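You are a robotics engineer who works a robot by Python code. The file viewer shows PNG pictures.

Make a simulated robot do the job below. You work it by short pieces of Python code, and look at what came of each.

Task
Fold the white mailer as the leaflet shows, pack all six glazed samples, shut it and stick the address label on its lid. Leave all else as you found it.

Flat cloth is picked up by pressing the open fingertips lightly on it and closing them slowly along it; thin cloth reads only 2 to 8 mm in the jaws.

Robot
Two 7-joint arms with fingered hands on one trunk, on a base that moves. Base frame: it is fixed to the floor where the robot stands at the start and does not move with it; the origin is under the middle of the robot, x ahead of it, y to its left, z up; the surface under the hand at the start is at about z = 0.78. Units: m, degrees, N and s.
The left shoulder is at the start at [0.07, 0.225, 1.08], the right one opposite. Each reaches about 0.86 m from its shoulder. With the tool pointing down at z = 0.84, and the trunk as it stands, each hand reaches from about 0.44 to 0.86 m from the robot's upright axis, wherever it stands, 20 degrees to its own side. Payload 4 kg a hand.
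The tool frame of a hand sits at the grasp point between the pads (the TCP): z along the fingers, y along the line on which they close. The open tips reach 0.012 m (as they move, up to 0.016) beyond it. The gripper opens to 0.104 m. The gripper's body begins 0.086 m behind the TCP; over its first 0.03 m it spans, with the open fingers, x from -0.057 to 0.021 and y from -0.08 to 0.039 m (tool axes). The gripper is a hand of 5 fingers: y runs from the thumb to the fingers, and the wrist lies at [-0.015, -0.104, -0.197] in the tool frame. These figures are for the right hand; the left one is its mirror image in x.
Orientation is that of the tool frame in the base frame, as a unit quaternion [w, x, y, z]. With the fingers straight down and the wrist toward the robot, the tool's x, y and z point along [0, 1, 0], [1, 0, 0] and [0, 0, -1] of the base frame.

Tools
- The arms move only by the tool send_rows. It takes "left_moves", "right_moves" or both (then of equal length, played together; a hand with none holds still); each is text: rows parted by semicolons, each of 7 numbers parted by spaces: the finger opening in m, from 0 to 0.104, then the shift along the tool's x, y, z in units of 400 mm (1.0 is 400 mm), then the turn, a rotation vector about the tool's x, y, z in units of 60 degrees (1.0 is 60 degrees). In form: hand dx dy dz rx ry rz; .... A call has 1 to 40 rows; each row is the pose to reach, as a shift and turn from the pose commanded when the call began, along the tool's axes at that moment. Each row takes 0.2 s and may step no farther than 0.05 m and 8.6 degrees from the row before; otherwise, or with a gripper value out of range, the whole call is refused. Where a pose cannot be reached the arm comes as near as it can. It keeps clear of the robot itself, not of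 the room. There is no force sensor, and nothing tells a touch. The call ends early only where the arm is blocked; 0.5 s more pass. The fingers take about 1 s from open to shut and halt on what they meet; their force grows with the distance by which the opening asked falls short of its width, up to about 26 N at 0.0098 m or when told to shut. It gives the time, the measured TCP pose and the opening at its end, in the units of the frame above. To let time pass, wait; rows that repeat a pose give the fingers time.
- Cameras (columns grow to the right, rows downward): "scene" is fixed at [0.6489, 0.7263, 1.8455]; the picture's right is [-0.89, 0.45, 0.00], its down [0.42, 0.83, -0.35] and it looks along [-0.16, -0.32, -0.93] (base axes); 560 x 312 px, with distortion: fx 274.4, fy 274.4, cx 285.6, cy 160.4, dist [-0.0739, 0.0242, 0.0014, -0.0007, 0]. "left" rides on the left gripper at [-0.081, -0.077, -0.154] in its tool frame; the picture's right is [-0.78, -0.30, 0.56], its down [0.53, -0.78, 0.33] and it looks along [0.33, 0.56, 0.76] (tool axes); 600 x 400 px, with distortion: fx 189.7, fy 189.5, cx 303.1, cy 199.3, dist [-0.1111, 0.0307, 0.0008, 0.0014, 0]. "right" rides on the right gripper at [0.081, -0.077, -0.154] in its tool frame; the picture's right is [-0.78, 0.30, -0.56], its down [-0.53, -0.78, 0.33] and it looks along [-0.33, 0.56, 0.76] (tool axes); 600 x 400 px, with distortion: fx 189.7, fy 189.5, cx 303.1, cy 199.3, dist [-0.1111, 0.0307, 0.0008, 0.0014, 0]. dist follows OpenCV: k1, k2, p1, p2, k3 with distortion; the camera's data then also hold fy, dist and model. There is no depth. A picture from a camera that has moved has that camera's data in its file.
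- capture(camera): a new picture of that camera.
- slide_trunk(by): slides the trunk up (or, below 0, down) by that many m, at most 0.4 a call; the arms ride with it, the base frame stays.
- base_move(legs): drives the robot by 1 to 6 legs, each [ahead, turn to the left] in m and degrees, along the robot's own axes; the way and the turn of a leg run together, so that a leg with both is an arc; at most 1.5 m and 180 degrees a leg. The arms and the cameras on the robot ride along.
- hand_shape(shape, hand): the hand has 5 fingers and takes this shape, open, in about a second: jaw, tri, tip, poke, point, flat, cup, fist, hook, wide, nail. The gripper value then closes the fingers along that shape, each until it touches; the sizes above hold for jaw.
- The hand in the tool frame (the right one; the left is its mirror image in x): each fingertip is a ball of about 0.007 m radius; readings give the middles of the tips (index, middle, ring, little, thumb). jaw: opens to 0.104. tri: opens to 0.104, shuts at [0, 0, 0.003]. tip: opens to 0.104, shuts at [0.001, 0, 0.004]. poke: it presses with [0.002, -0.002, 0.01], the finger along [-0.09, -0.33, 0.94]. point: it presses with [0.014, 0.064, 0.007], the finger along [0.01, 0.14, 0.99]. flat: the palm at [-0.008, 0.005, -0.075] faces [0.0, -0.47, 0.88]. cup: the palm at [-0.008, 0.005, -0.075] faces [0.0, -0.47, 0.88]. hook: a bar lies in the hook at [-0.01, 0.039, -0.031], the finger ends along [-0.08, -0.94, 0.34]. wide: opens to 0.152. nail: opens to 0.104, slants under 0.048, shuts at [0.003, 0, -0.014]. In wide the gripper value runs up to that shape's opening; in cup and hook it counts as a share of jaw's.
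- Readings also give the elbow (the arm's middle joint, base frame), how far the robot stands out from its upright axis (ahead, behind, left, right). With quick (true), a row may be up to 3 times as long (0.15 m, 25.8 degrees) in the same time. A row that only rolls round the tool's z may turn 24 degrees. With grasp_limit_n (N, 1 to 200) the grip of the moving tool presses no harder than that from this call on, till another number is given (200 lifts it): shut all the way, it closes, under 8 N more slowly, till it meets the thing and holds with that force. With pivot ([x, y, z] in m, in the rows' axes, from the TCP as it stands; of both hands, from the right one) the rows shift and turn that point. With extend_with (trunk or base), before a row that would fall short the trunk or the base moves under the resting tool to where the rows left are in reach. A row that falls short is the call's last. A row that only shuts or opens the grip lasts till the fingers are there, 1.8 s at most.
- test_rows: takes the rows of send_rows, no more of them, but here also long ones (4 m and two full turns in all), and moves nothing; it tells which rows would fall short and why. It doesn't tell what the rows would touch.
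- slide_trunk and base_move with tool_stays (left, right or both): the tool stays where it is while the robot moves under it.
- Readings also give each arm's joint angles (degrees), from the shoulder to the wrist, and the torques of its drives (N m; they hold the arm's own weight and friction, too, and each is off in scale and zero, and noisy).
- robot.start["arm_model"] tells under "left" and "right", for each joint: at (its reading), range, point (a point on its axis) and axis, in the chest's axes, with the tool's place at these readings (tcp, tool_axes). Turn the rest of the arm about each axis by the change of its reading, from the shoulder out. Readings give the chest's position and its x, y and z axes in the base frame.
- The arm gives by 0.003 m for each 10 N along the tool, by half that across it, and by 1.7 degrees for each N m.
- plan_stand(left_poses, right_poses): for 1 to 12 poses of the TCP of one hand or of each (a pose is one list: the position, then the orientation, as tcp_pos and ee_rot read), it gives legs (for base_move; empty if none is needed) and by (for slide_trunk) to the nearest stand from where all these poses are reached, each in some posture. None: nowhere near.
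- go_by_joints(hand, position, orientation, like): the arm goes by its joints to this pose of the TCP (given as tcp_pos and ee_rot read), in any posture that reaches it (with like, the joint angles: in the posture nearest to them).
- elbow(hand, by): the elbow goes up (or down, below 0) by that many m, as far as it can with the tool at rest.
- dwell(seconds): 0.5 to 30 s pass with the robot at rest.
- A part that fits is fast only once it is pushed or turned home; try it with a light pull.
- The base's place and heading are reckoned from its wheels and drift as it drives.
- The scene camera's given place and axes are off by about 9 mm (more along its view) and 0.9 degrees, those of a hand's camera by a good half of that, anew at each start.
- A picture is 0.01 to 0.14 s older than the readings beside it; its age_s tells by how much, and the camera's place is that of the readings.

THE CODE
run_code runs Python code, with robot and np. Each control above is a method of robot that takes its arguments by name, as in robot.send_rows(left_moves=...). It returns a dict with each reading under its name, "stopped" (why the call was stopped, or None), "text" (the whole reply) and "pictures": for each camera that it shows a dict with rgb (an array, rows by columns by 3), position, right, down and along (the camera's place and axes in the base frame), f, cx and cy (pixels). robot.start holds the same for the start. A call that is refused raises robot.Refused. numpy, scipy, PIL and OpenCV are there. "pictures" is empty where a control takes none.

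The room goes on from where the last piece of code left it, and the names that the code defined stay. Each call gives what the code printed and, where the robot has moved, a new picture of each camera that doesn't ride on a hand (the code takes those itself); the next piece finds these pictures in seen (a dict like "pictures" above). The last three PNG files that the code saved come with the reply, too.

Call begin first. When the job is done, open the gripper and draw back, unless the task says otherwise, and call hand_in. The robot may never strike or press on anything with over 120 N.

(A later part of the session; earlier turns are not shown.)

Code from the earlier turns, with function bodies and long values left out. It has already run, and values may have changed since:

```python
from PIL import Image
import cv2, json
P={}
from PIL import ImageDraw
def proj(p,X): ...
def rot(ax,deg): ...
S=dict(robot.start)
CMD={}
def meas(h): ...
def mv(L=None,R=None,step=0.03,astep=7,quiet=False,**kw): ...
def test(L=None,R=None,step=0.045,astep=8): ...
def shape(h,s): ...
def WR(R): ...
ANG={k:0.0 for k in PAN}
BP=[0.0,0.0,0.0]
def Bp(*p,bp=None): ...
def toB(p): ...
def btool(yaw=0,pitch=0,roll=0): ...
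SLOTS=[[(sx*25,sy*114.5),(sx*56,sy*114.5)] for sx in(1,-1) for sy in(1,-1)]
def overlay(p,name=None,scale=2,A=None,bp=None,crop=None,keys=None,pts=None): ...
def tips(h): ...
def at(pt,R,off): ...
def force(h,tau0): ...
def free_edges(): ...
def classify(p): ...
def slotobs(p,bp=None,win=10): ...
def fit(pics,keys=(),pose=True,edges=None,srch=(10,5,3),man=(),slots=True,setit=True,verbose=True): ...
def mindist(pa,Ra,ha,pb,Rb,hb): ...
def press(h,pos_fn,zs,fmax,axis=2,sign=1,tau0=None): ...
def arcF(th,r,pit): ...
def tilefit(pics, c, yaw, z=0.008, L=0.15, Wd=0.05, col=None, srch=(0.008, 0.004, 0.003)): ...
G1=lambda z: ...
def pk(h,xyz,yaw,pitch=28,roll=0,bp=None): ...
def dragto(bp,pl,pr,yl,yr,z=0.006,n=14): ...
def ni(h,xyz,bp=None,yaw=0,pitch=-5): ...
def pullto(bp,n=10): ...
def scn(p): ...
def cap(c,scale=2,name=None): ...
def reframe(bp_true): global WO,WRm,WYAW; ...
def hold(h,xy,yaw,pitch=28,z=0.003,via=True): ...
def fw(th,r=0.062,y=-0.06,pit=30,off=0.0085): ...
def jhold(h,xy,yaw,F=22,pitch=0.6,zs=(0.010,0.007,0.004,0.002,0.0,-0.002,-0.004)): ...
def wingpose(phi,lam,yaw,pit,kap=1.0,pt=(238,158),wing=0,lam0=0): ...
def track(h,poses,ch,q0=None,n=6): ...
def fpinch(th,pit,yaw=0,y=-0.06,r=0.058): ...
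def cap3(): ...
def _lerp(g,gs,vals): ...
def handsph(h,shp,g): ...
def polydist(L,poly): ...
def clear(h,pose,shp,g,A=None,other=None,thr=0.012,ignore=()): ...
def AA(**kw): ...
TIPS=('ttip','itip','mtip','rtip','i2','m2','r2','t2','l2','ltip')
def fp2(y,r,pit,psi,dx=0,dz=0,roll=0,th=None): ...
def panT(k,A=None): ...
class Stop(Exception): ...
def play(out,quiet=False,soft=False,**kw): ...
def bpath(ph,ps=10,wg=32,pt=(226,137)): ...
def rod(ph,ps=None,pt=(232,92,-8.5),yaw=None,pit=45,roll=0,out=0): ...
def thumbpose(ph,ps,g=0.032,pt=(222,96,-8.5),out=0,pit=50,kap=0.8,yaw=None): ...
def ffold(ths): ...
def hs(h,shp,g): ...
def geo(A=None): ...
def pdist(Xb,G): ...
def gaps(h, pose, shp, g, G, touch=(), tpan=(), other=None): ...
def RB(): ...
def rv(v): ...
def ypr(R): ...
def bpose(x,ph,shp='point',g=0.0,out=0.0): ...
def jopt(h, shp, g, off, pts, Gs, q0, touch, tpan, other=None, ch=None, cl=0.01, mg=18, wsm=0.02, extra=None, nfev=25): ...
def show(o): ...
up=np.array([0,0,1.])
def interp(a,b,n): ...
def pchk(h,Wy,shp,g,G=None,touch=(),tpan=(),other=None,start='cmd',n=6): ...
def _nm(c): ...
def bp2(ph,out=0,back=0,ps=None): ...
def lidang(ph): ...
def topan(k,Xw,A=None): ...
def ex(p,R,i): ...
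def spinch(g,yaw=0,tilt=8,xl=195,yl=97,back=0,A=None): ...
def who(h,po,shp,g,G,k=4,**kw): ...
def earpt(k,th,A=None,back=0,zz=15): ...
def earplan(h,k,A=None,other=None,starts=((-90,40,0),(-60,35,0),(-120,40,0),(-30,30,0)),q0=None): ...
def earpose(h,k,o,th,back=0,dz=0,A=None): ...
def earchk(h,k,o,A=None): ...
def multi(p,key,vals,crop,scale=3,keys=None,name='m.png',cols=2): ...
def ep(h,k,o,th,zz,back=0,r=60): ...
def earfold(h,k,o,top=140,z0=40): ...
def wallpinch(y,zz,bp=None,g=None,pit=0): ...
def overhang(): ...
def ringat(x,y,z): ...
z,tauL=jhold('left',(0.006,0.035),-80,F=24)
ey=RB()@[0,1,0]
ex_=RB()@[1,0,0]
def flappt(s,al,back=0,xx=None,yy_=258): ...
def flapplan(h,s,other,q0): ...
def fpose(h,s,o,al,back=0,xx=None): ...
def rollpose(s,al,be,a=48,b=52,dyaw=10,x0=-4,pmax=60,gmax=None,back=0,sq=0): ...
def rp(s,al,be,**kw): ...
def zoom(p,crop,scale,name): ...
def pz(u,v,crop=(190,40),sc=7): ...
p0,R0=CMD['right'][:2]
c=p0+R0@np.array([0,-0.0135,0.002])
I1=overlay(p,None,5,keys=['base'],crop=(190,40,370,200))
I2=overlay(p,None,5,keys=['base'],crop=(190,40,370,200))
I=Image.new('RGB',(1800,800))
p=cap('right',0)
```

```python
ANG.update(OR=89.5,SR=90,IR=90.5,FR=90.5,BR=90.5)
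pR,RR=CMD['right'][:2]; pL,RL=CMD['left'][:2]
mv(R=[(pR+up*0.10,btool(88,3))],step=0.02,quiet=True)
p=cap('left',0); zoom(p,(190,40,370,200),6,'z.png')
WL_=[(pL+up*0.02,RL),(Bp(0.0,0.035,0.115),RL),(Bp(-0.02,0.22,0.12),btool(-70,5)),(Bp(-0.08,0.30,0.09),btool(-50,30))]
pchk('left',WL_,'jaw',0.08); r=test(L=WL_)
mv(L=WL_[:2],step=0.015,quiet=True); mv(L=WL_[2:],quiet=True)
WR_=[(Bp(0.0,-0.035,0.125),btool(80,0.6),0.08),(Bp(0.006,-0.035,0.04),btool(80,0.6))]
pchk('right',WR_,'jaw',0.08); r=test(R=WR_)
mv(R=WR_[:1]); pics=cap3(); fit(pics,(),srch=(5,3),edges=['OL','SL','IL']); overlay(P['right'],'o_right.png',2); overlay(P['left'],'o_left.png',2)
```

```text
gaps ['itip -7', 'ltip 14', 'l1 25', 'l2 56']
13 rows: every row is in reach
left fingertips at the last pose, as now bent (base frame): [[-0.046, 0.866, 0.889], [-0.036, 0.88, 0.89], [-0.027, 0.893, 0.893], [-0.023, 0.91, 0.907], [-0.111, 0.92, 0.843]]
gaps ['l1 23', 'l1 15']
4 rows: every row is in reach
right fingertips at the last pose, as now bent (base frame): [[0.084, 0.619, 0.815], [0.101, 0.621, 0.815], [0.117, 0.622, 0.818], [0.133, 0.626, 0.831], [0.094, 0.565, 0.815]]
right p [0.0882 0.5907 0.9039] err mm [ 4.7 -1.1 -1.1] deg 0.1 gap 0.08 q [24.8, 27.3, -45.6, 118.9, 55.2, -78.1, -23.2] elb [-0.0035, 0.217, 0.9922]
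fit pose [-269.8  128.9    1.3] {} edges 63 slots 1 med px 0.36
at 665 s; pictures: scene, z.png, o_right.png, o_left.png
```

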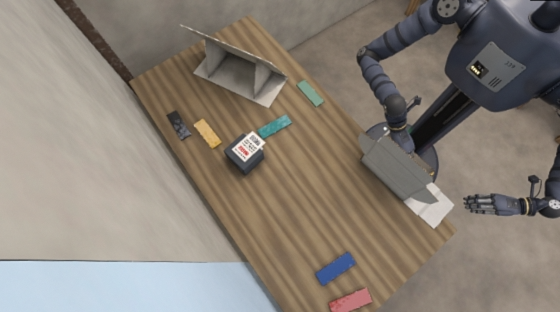

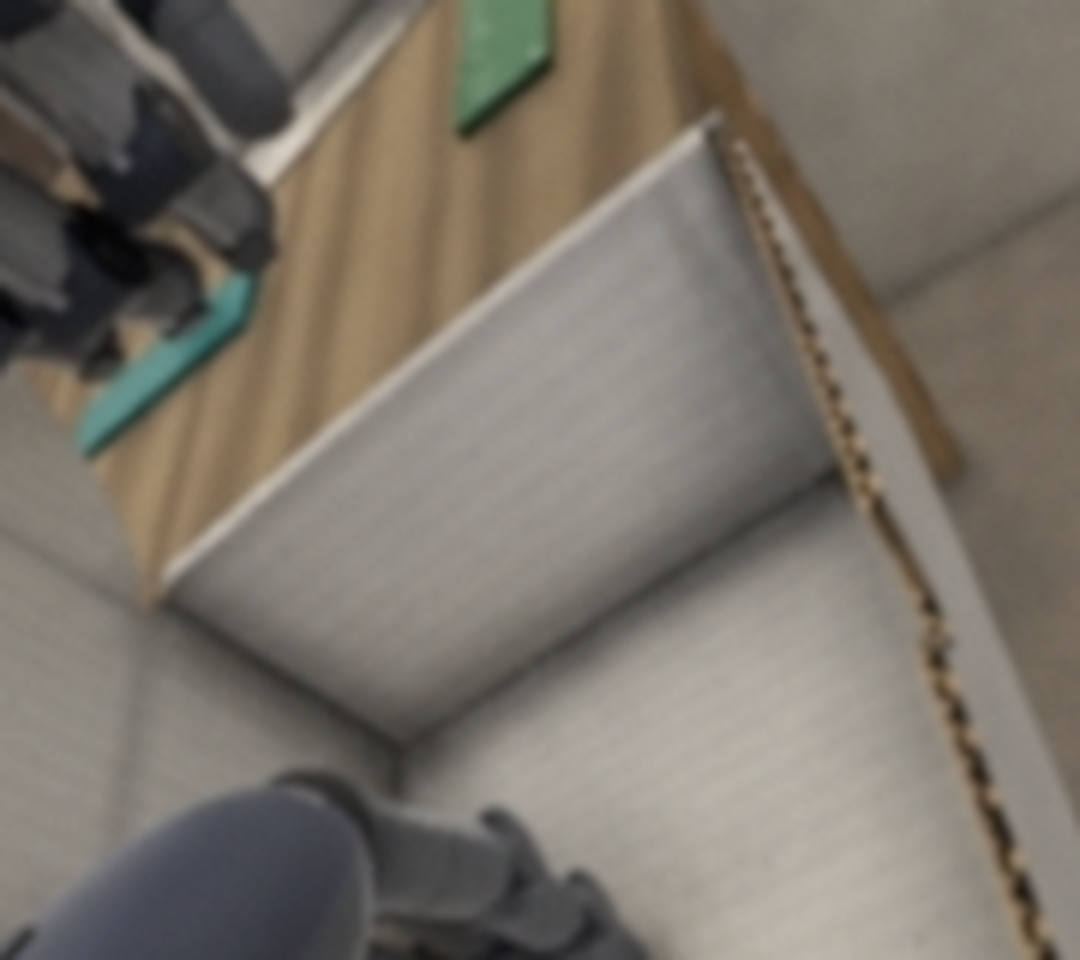

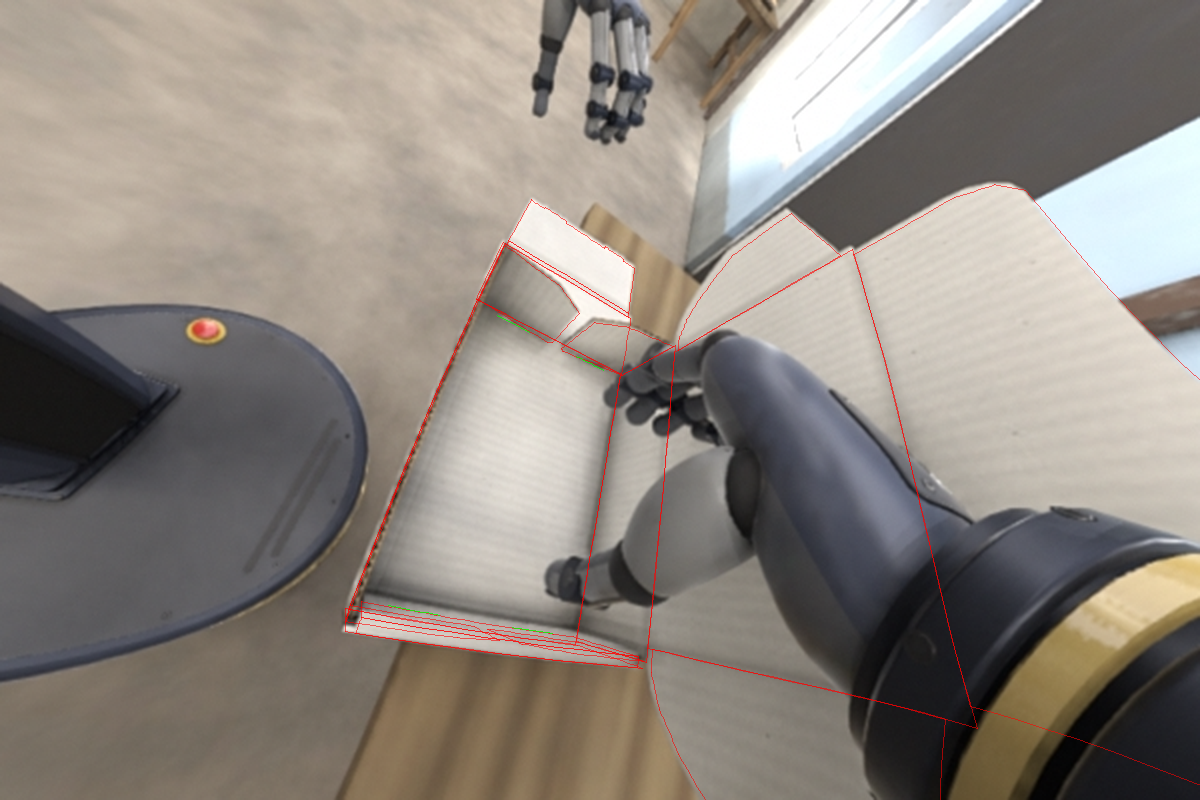

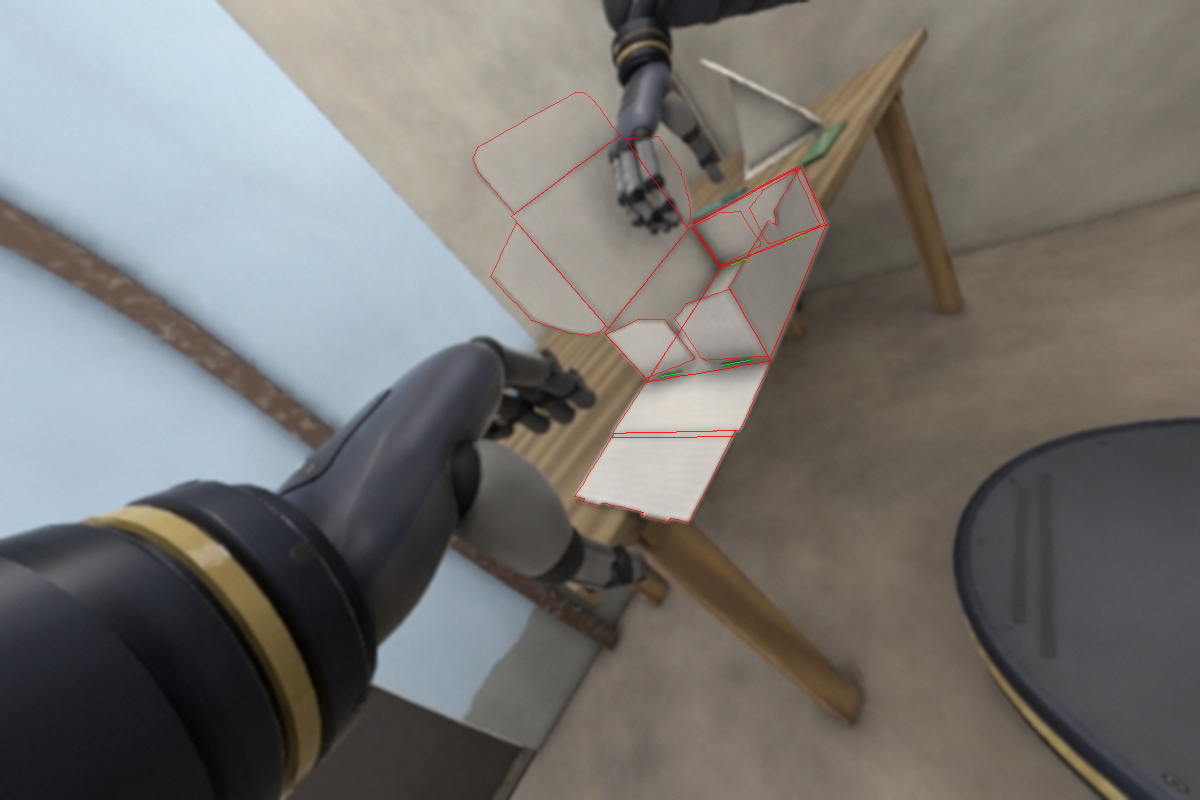

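```python
z,tauR=jhold('right',(0.004,-0.038),80,F=24)
shape('left','nail')
oth=(meas('right'),'jaw',0.08)
oOL=flapplan('left','L',oth,S['left_joint angles']); [show(o) for o in oOL[:2]]
o=oOL[0]
print([who('left',fpose('left','L',o,a),'nail',0.044,geo(AA(OL=a)),k=1,touch=('ttip','t2'),tpan=('IL',)) for a in range(0,91,10)])
p0,R0=fpose('left','L',o,0,back=5,xx=-108)
Wy=[(p0+up*0.04-ex_*0.01,R0,0.044),(p0,R0),fpose('left','L',o,0,back=5)]
pchk('left',Wy,'nail',0.044); r=test(L=Wy+[fpose('left','L',o,a) for a in range(0,91,10)])
if 'every row' in r['text']:
    mv(L=Wy[:2],step=0.02); print(tips('left').round(0).tolist())
    pics=cap3(); overlay(P['left'],'o_left.png',2)
```

```text
right 0.01 err [ 3.  -1.8  4.6] F [-1.6  0.1 10. ] [0.0061, 0.0471, 0.0044] [-0.0004, -0.0492, 0.0026]
  right 0.007 err [4.4 0.6 7. ] F [-2.7 -1.5 13.8] [0.0061, 0.0471, 0.0044] [-0.0002, -0.0497, 0.0016]
  right 0.004 err [2.4 0.7 9.3] F [-2.5 -3.3 20.1] [0.0061, 0.0471, 0.0044] [-0.0014, -0.05, 0.0033]
  right 0.002 err [ 3.9  0.5 11.4] F [-3.9 -6.5 26.1] [0.0061, 0.0471, 0.0044] [0.0, -0.0494, 0.0035]
left nail 0.092 [[-0.0006, 0.0584, 0.0021], [0.0089, -0.0042, -0.046], [0.0254, -0.0065, -0.0507], [0.0366, -0.0094, -0.0562], [0.0005, -0.0597, 0.0022]]
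cost 1.1 gap [12, 10, 10, 11, 11] ['t1', 't1', 'm2', 'm2', 't1']
     [ -29.   -5.   31.   84.  129.  -75. -151.] ypr [-23.  67.  20.]
     [ -33.   -5.   30.   97.  126.  -69. -138.] ypr [-26.  64.  18.]
     [ -37.   -4.   26.  112.  121.  -61. -123.] ypr [-31.  62.  12.]
     [ -40.   -5.   20.  119.  120.  -53. -102.] ypr [-33.  63.  -8.]
     [-39.   0.  11. 122. 114. -45. -84.] ypr [-39.  60. -22.]
cost 1.8 gap [10, 11, 12, 10, 10] ['t1', 't1', 'ttip', 'm2', 'm2']
     [ -19.    8.   28.   68.  131.  -92. -122.] ypr [-47.  72.  -4.]
     [ -23.   12.   26.   87.  119.  -90. -121.] ypr [-60.  61.  13.]
     [ -27.   14.   24.  108.  108.  -85. -119.] ypr [-72.  48.  27.]
     [ -31.   11.   19.  122.  100.  -76. -114.] ypr [-71.  45.  31.]
     [ -36.   -2.   15.  125.  101.  -62. -104.] ypr [-50.  56.  12.]
[{'t1': 12}, {'t1': 11}, {'t1': 10}, {'t1': 11}, {'m2': 11}, {'m2': 8}, {'m2': 7}, {'m2': 10}, {'t1': 11}, {'t1': 11}]
gaps ['ttip 45', 'ttip 30', 'ttip 5']
21 rows: every row is in reach
left fingertips at the last pose, as now bent (base frame): [[0.058, 0.735, 0.982], [-0.01, 0.764, 0.951], [-0.011, 0.781, 0.946], [-0.012, 0.794, 0.944], [-0.011, 0.725, 0.888]]
left p [-0.0675  0.8382  0.7878] err mm [ 1.8  0.2 -1.1] deg 0.1 gap 0.044 q [-36.4, -0.9, 25.1, 83.7, 139.1, -75.3, -157.7] elb [-0.4404, 0.7252, 0.9854]
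[[-91.0, 231.0, 38.0], [-126.0, 262.0, 24.0], [-128.0, 280.0, 30.0], [-131.0, 291.0, 36.0], [-106.0, 258.0, -13.0]]
at 676 s; pictures: scene, o_left.png
```

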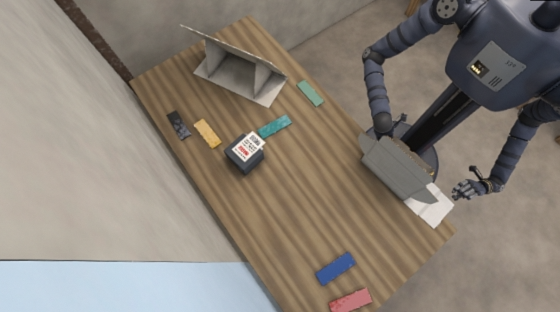

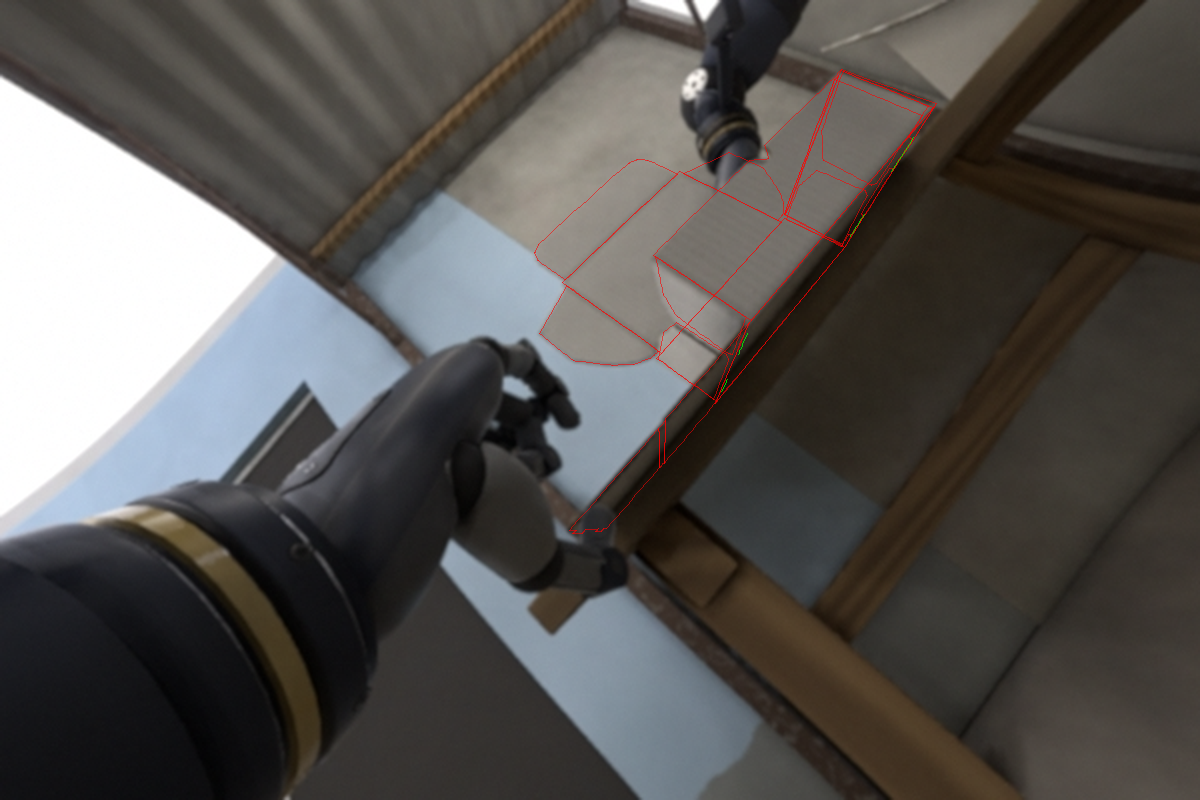

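```python
mv(L=Wy[2:],step=0.01,quiet=True)
mv(L=[fpose('left','L',o,a) for a in np.linspace(0,58,15)],step=0.012)
print(tips('left').round(0).tolist())
ANG.update(OL=54,SL=5,IL=5); pics=cap3(); overlay(P['right'],'o_right.png',2); overlay(P['left'],'o_left.png',2)
```

```text
left p [-0.0002  0.7977  0.9112] err mm [-1.6 -1.2 -2.4] deg 0.2 gap 0.044 q [-42.8, 5.6, 15.7, 116.1, 132.6, -47.4, -120.6] elb [-0.4768, 0.7541, 1.0075]
[[-30.0, 184.0, 164.0], [-64.0, 216.0, 149.0], [-62.0, 234.0, 151.0], [-62.0, 247.0, 153.0], [-55.0, 199.0, 113.0]]
at 680 s; pictures: scene, o_right.png, o_left.png
```

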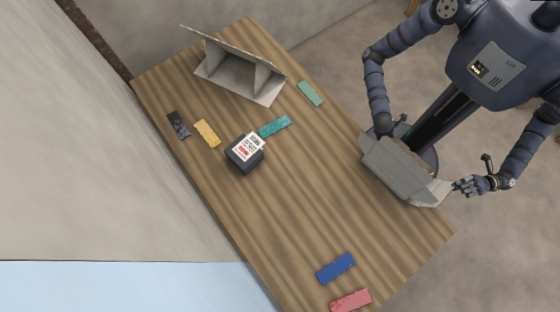

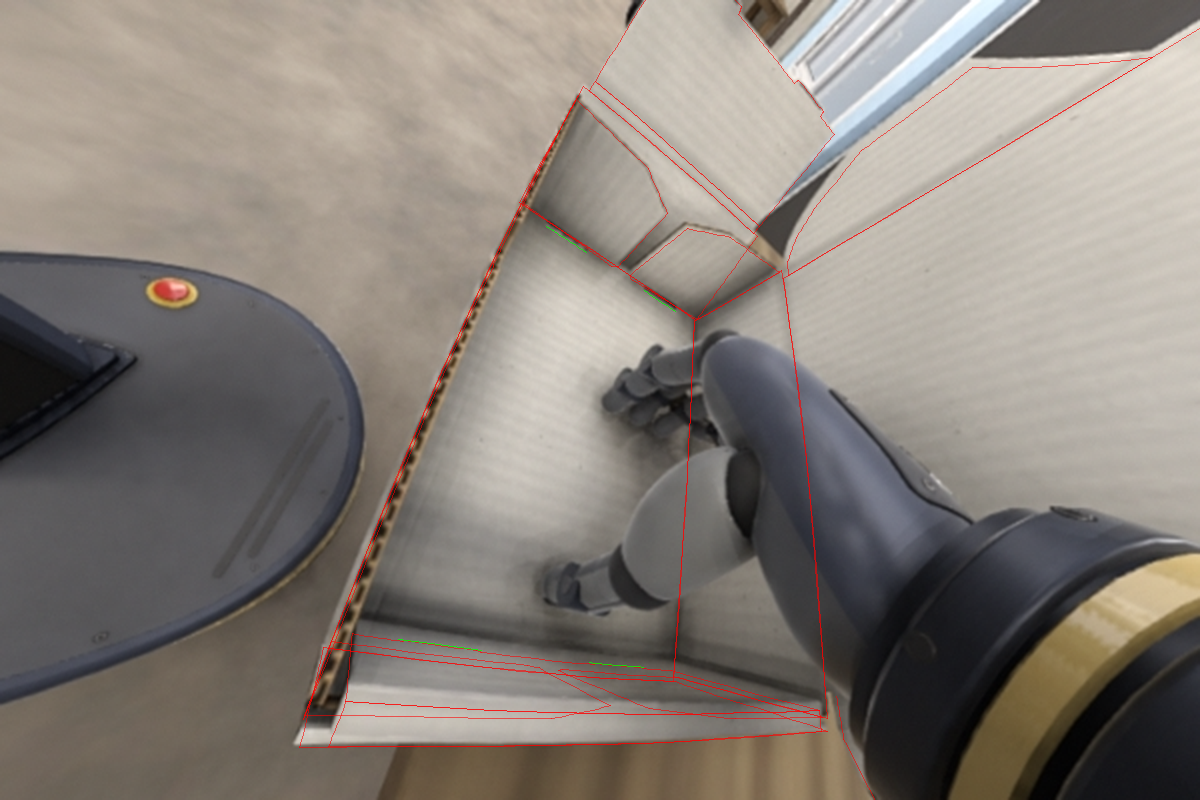

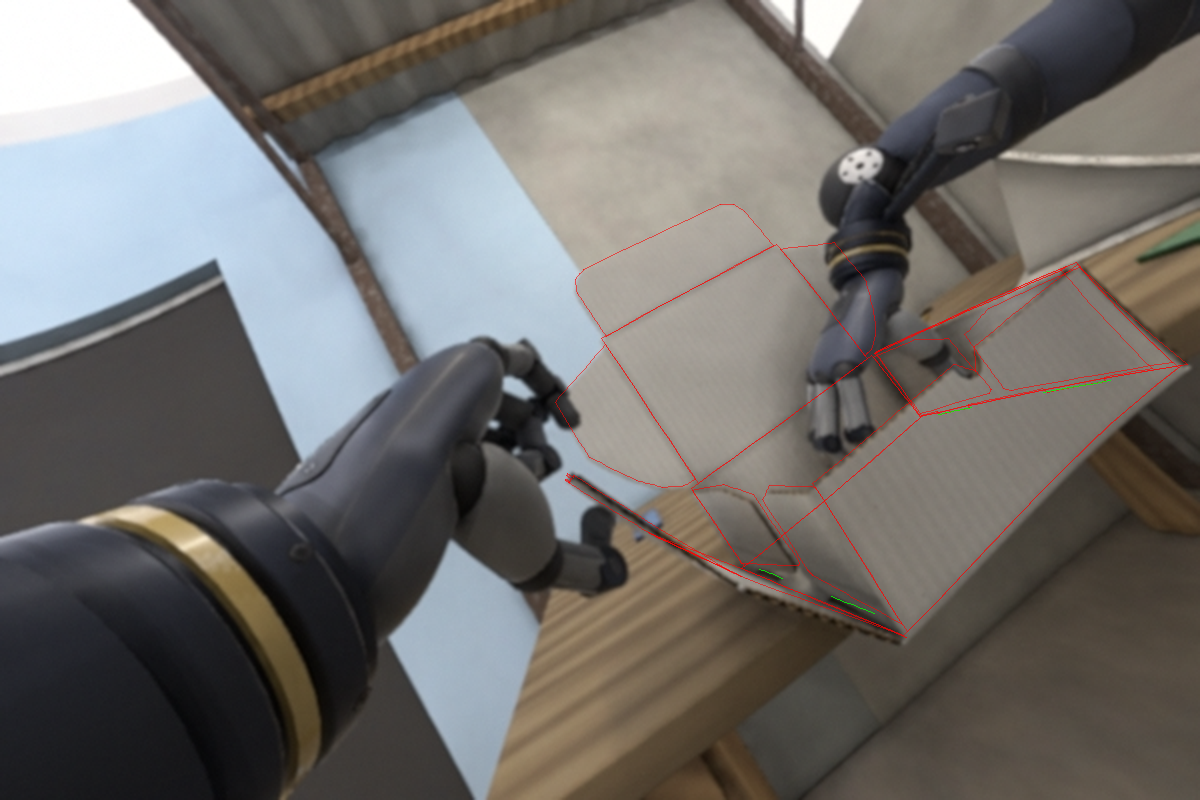

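```python
p=P['right']; zoom(p,(130,270,430,390),5,'z.png')
def orthoB(p,z,xr,yr,res=0.0003,name=None,lines=True):
    xs=np.arange(xr[1],xr[0],-res); ys=np.arange(yr[1],yr[0],-res); Y,X=np.meshgrid(ys,xs)
    uv=proj(p,Bp(np.stack([X.ravel(),Y.ravel(),np.full(X.size,z)],1))).astype(np.float32)
    I=Image.fromarray(cv2.remap(p['rgb'],uv[:,0].reshape(X.shape),uv[:,1].reshape(X.shape),cv2.INTER_CUBIC)); d=ImageDraw.Draw(I,'RGBA')
    if lines:
        for y in np.arange(np.ceil(yr[0]/0.01)*0.01,yr[1],0.01): c_=(yr[1]-y)/res; d.line([(c_,0),(c_,14)],fill=(255,0,0,255)); d.text((c_+2,14),'%d'%round(y*1000),fill=(0,60,255,255))
        for x in np.arange(np.ceil(xr[0]/0.01)*0.01,xr[1],0.01): r_=(xr[1]-x)/res; d.line([(0,r_),(14,r_)],fill=(255,0,0,255)); d.text((16,r_-4),'%d'%round(x*1000),fill=(0,60,255,255))
        for s in SLOTS: d.line([((yr[1]-b/1000)/res,(xr[1]-a/1000)/res) for a,b in s],fill=(0,255,0,200))
    if name: I.save(name)
    return I
orthoB(p,0.0023,(-0.09,0.09),(-0.14,0.14),0.0002,'m.png'); print(toB(p['position']))
```

```text
[-0.0836 -0.0928  0.1653]
at 680 s; pictures: z.png, m.png
```

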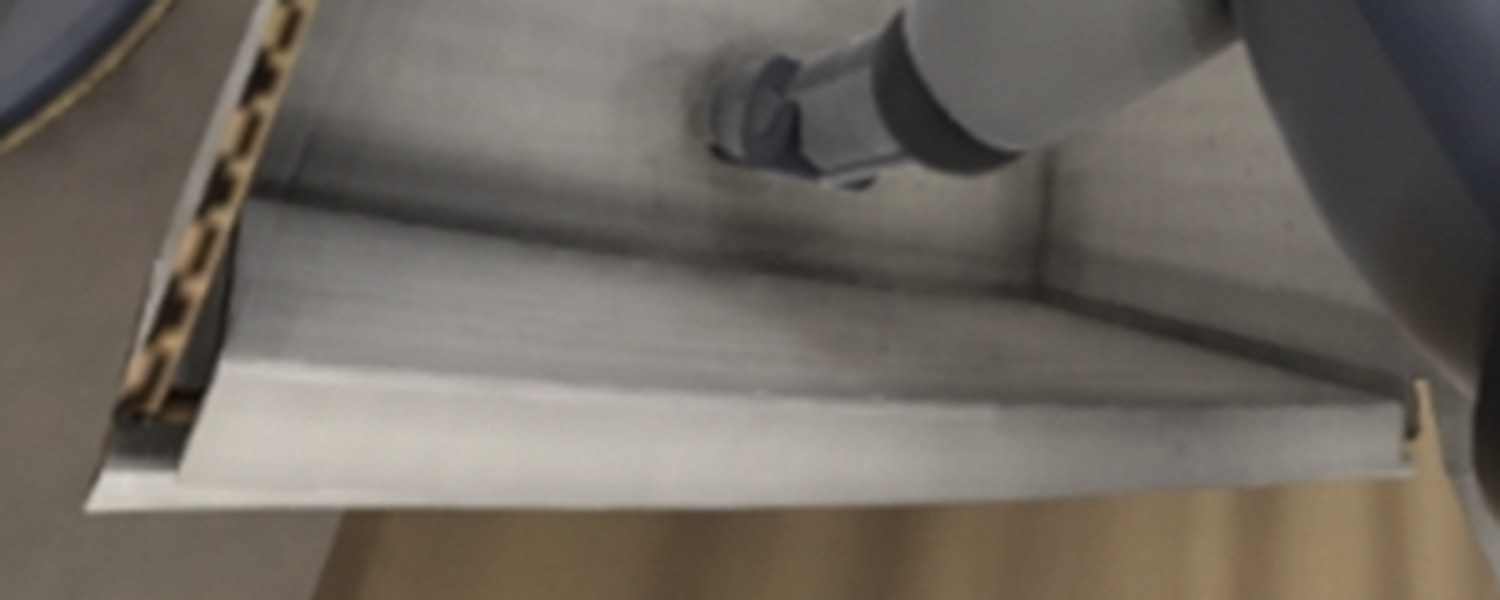

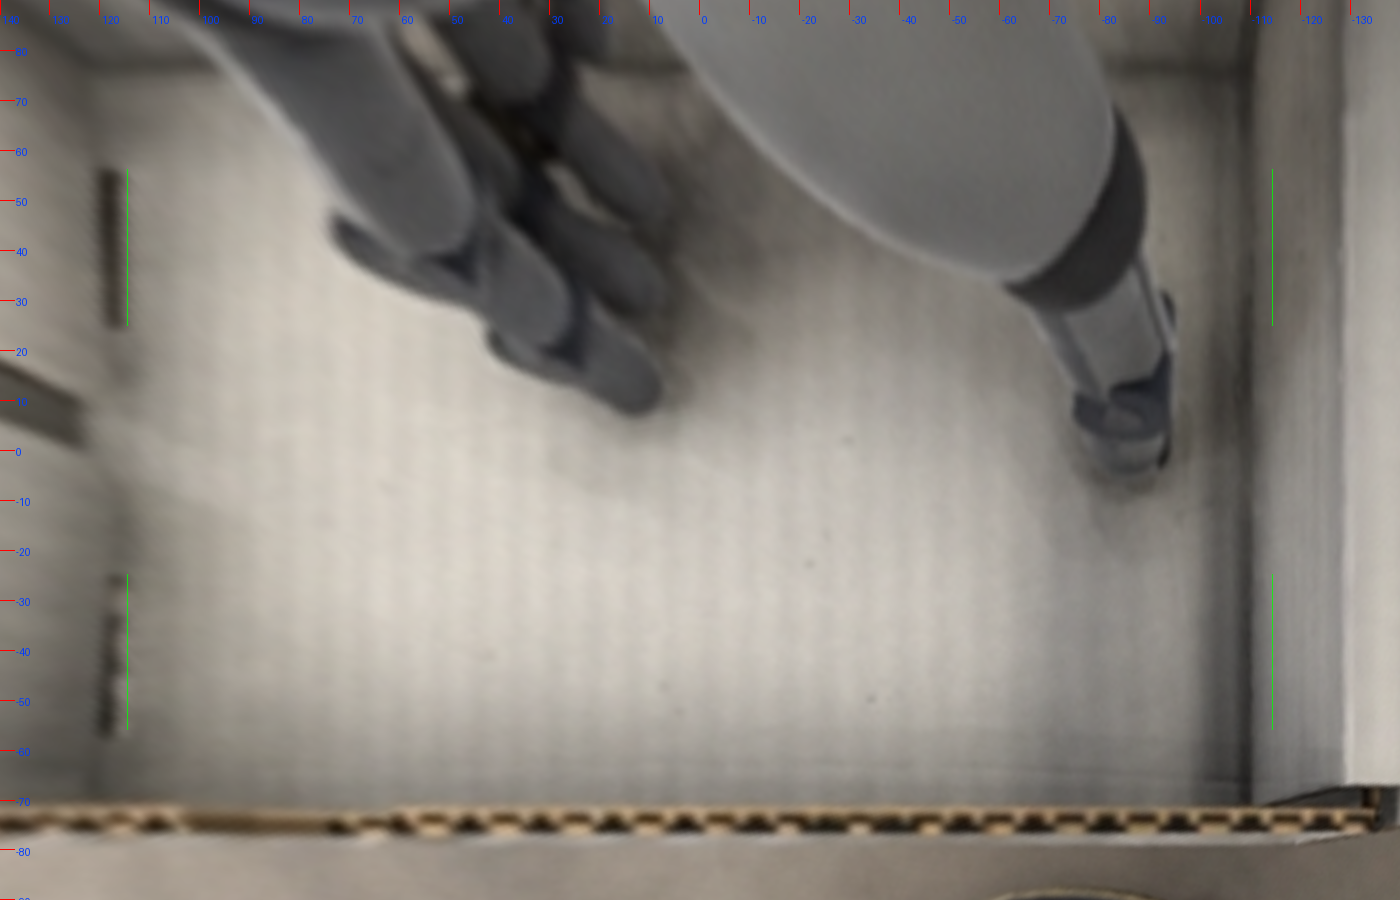

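```python
BP[1]+=0.0025
mv(L=[fpose('left','L',o,a) for a in np.linspace(62,96,10)],step=0.012,quiet=True)
ANG.update(OL=90,SL=12,IL=12); pics=cap3(); overlay(P['right'],'o1.png',1.5); overlay(P['left'],'o2.png',1.5)
mv(L=[fpose('left','L',o,a) for a in np.linspace(92,46,11)],step=0.012,quiet=True)
p1,R1=fpose('left','L',o,46)
mv(L=[(p1-ex_*0.065,R1),(p1-ex_*0.06+ey*0.09,R1)],step=0.02,quiet=True)
ANG.update(OL=56,SL=0,IL=0); pics=cap3(); fit(pics,('OL',),pose=False,srch=(10,6,4),edges=['OL','IL']); overlay(P['left'],'o_left.png',2)
```

```text
fit pose [-269.8  131.4    1.3] {'OL': np.float64(59.0)} edges 12 slots 1 med px 0.20
at 688 s; pictures: scene, o1.png, o2.png, o_left.png
```

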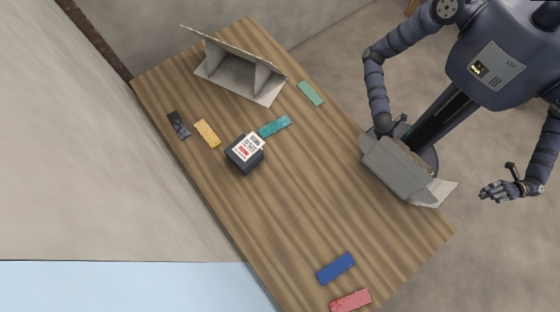

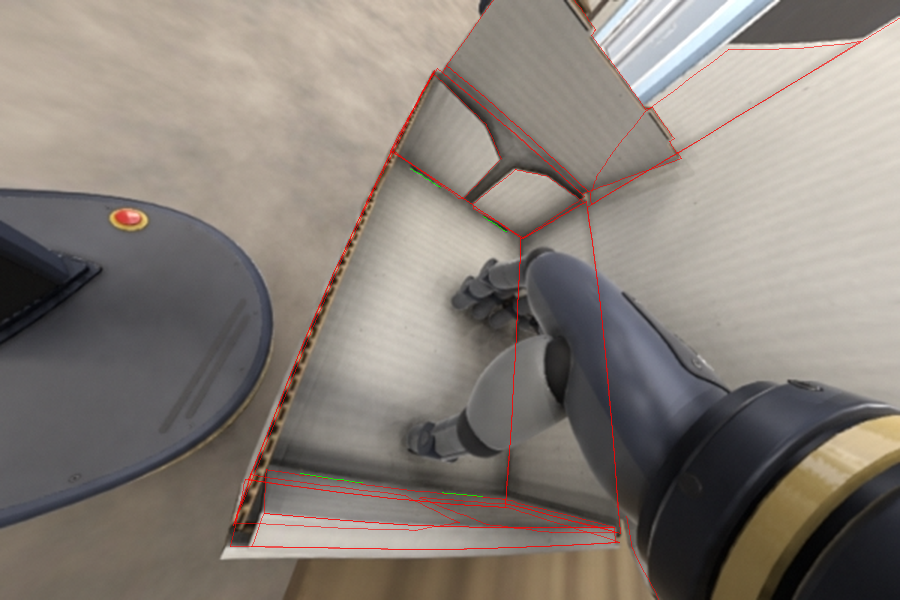

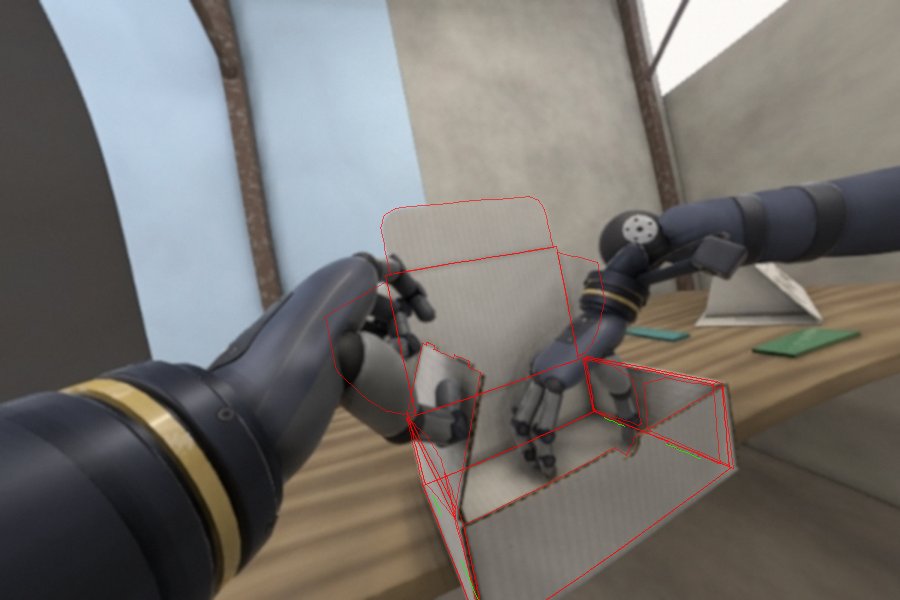

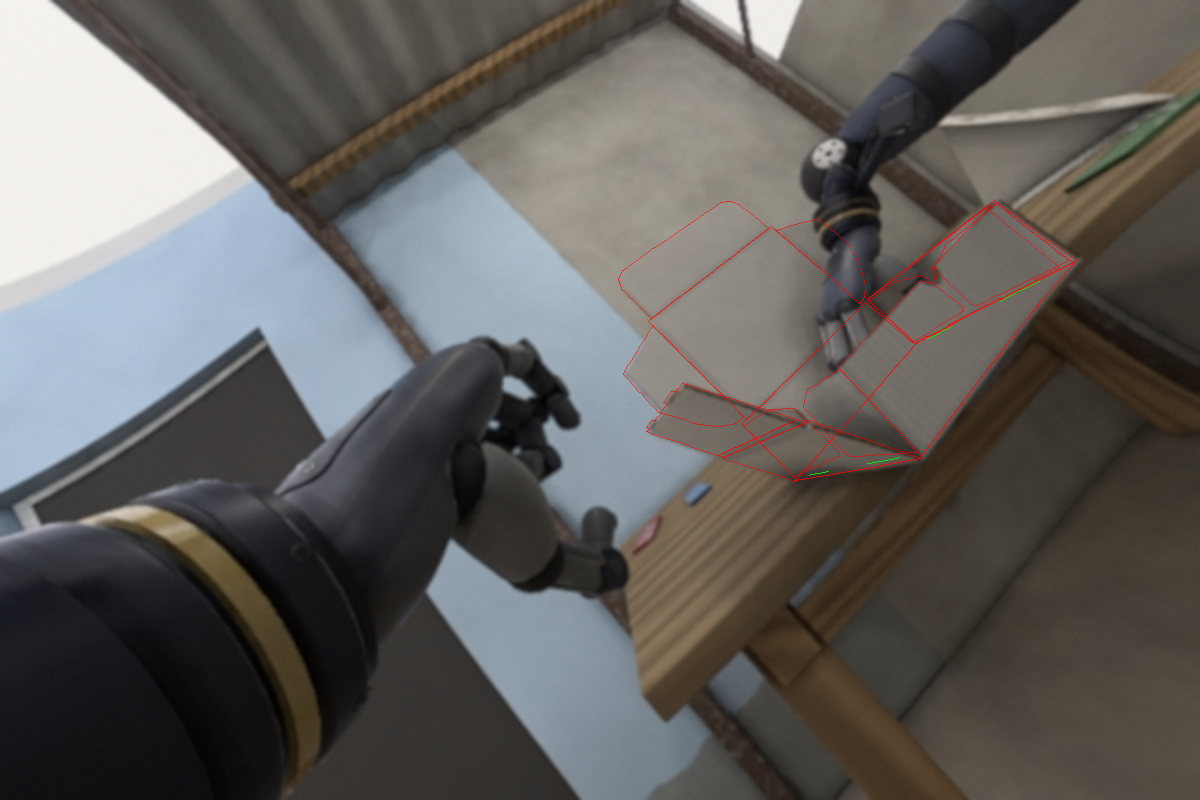

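```python
ANG.update(OR=88.3,OL=58)
shape('left','jaw')
p0,R0,g0=rp('L',58,0,gmax=0.07,back=15)
Wy=[(p0+ey*0.06+up*0.005,R0,0.07),(p0,R0,0.07)]
pchk('left',Wy,'jaw',0.07,other=oth)
S1=[rp('L',al,be,gmax=gm) for al,be,gm in [(58,0,0.07),(63,2,0.074),(69,5,0.078),(75,8,0.083),(81,11,0.09),(86,14,0.09),(90,20,0.09),(90,30,0.09),(90,40,0.09),(90,50,0.09),(90,60,0.09)]]
print([who('left',rp('L',90,b),'jaw',rp('L',90,b)[2],geo(AA(OL=90,SL=b/2,IL=b/2)),k=1,other=oth,touch=TIPS,tpan=('OL','IL','FL','BL')) for b in (60,90,120,150,180)])
r=test(L=Wy+S1+[rp('L',90,b) for b in range(70,181,10)])
if 'every row' in r['text']:
    mv(L=Wy,step=0.02)
    mv(L=S1,step=0.012); print(force('right',tauR).round(1),tips('left').round(0).tolist())
    ANG.update(OL=90,SL=30,IL=30); p=cap('right',0); overlay(p,'o1.png',1.5)
    mv(L=[rp('L',90,b) for b in np.arange(66,131,6.4)],step=0.012); print(force('right',tauR).round(1),tips('left').round(0).tolist())
    ANG.update(SL=65,IL=65); pics=cap3(); overlay(P['right'],'o_right.png',2); overlay(P['left'],'o_left.png',1.5)
```

```text
left jaw 0.0969 [[-0.0058, 0.0583, 0.0028], [0.0111, 0.0538, 0.0053], [0.0283, 0.0505, 0.0019], [0.0438, 0.0486, -0.0145], [-0.001, -0.0586, 0.0019]]
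gaps ['ttip 29', 'mtip 15']
[{'itip': 12}, {'itip': 12}, {'mtip': 12}, {'itip': 12}, {'ltip': 5}]
33 rows: every row is in reach
left fingertips at the last pose, as now bent (base frame): [[0.046, 0.68, 0.809], [0.062, 0.685, 0.808], [0.077, 0.693, 0.811], [0.091, 0.699, 0.828], [0.022, 0.795, 0.81]]
left p [0.008  0.8509 0.8475] err mm [ 0.9 -1.5  0.2] deg 0.3 gap 0.0714 q [-0.4, 34.9, -4.4, 65.4, 131.1, -101.0, -111.5] elb [-0.2833, 0.9443, 0.9894]
left p [0.0388 0.7285 0.8555] err mm [-0.4 -0.1  1.6] deg 0.2 gap 0.0878 q [-3.3, 26.8, -10.3, 81.1, 125.7, -84.7, -106.5] elb [-0.2873, 0.9038, 0.9639]
[-3.6 -2.8 25.3] [[-16.0, 79.0, 116.0], [1.0, 78.0, 116.0], [17.0, 81.0, 120.0], [33.0, 95.0, 125.0], [-10.0, 126.0, 33.0]]
left p [0.0403 0.7234 0.8248] err mm [-0.2 -0.2 -0.4] deg 0.2 gap 0.048 q [-1.1, 37.8, -21.7, 102.7, 94.9, -64.3, -79.9] elb [-0.2942, 0.9561, 0.9945]
[-3.9 -1.8 24.8] [[-17.0, 71.0, 55.0], [1.0, 69.0, 56.0], [17.0, 72.0, 59.0], [32.0, 79.0, 68.0], [-10.0, 127.0, 29.0]]
at 699 s; pictures: scene, o1.png, o_right.png, o_left.png
```

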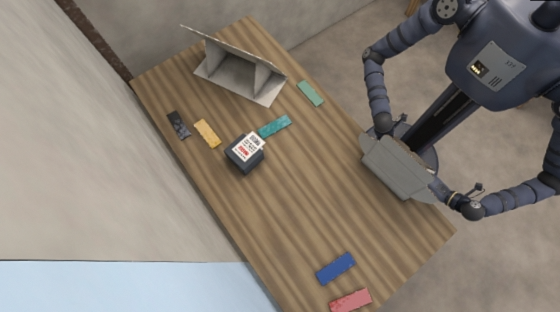

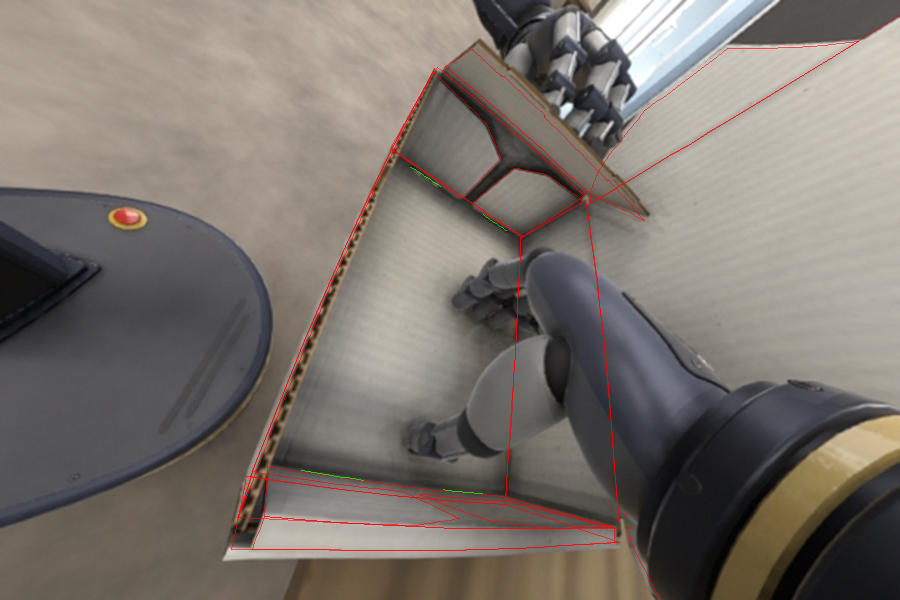

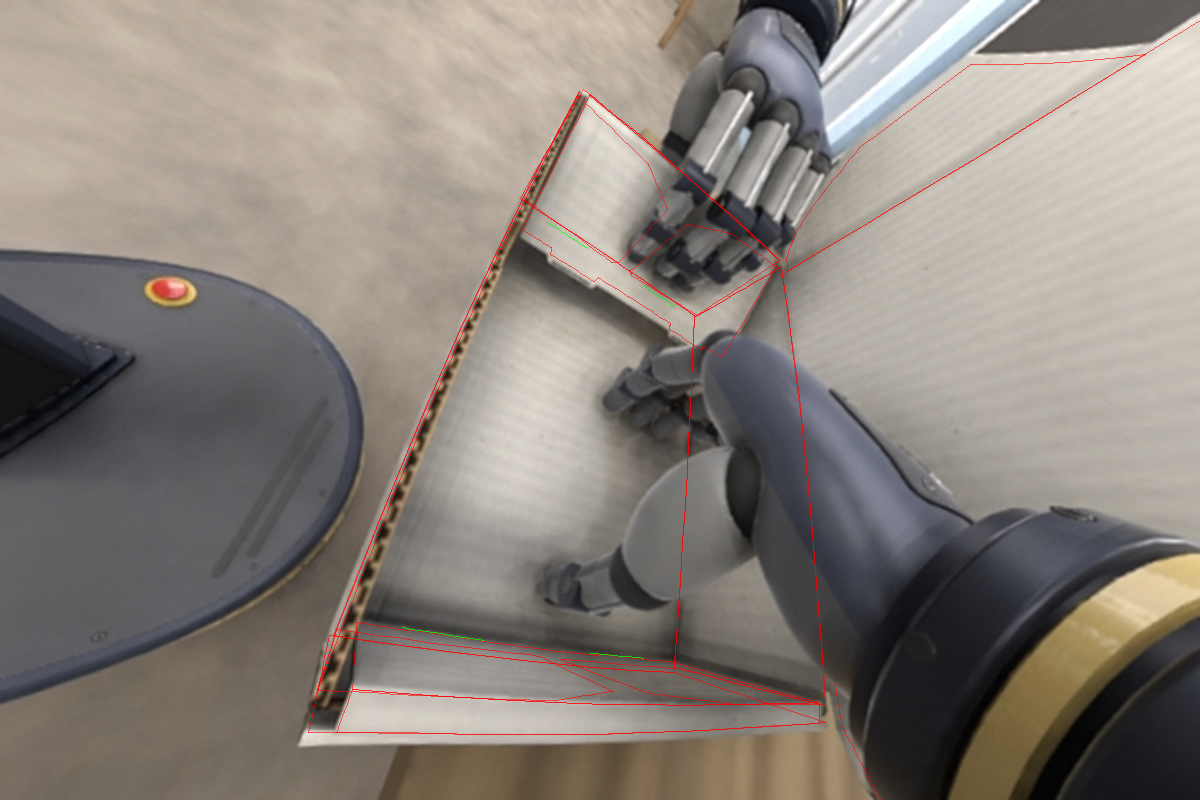

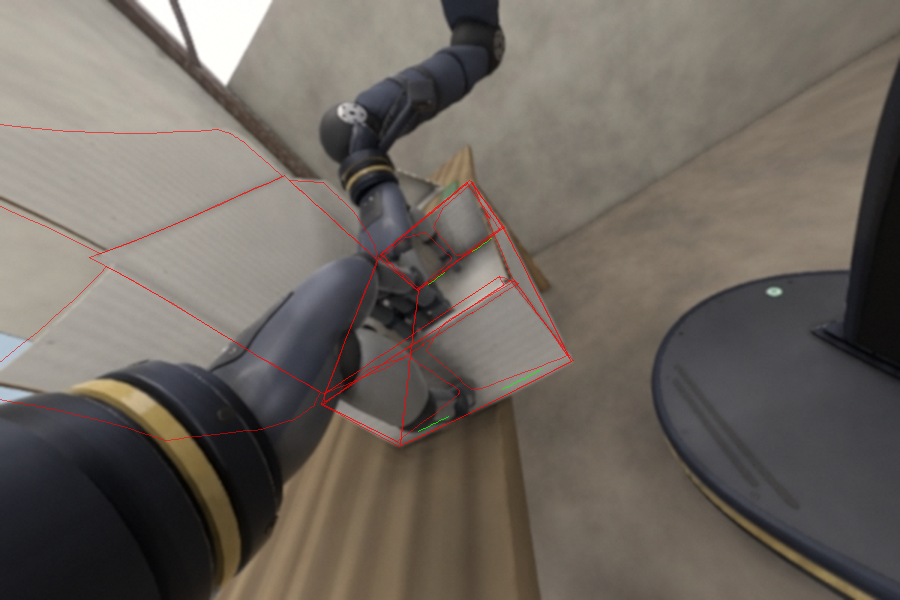

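```python
mv(L=[rp('L',90,b) for b in np.linspace(135,165,7)],step=0.012,quiet=True)
mv(L=[rollpose('L',90,b,a=50,b=bb,dyaw=0)[0] for b,bb in zip((169,173,177,180),(48.5,47,46,45))],step=0.012,quiet=True)
mv(L=[(None,None,0.004),(None,None,0.0),(None,None,0.0),(None,None,0.0)]); print(tips('left').round(0).tolist())
p0,R0=CMD['left'][:2]; c=p0+R0@np.array([0,-0.0135,0.002]); CR=(230,50,410,210)
I1=overlay(cap('right',0),None,5,keys=['base'],crop=CR)
for a in (4,8,12,16):
    Rx=RB()@rot([1,0,0],-a)@RB().T
    mv(L=[(c+Rx@(p0-c),Rx@R0)],astep=2,quiet=True); t=tips('left')
    print(a,S['left_finger_gap'],'err',((meas('left')[0]-CMD['left'][0])@RB()*1000).round(1),force('right',tauR).round(1),t.round(0).tolist())
    if t[4,1]-t[0,1]<20: break
I2=overlay(cap('right',0),None,5,keys=['base'],crop=CR)
I=Image.new('RGB',(1800,800)); I.paste(I1,(0,0)); I.paste(I2,(900,0)); I.save('z.png')
```

```text
left p [0.0362 0.7362 0.8138] err mm [-0.2 -3.4 -0.8] deg 0.4 gap 0.0194 q [2.4, 40.8, -26.8, 107.2, 82.3, -64.5, -68.1] elb [-0.2795, 0.9715, 1.0069]
[[-18.0, 95.0, 34.0], [0.0, 95.0, 34.0], [17.0, 96.0, 38.0], [32.0, 100.0, 49.0], [-11.0, 127.0, 31.0]]
4 0.0199 err [-0.6 -3.  -0.4] [-4.4 -0.9 25.1] [[-14.0, 98.0, 36.0], [2.0, 97.0, 37.0], [17.0, 97.0, 40.0], [33.0, 101.0, 52.0], [-10.0, 126.0, 31.0]]
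8 0.017 err [-0.2 -2.2 -1.7] [-4.4 -1.1 25.4] [[-16.0, 101.0, 36.0], [0.0, 100.0, 37.0], [16.0, 101.0, 41.0], [33.0, 104.0, 52.0], [-10.0, 125.0, 31.0]]
12 0.0155 err [-1.7 -0.6 -3. ] [-4.8 -1.5 25.7] [[-17.0, 105.0, 37.0], [-1.0, 105.0, 37.0], [15.0, 104.0, 41.0], [31.0, 107.0, 52.0], [-12.0, 126.0, 30.0]]
16 0.0138 err [ 0.1 -3.  -3.2] [-5.  -0.3 25.5] [[-18.0, 106.0, 37.0], [1.0, 104.0, 38.0], [18.0, 104.0, 41.0], [32.0, 105.0, 55.0], [-11.0, 126.0, 30.0]]
at 707 s; pictures: scene, z.png
```

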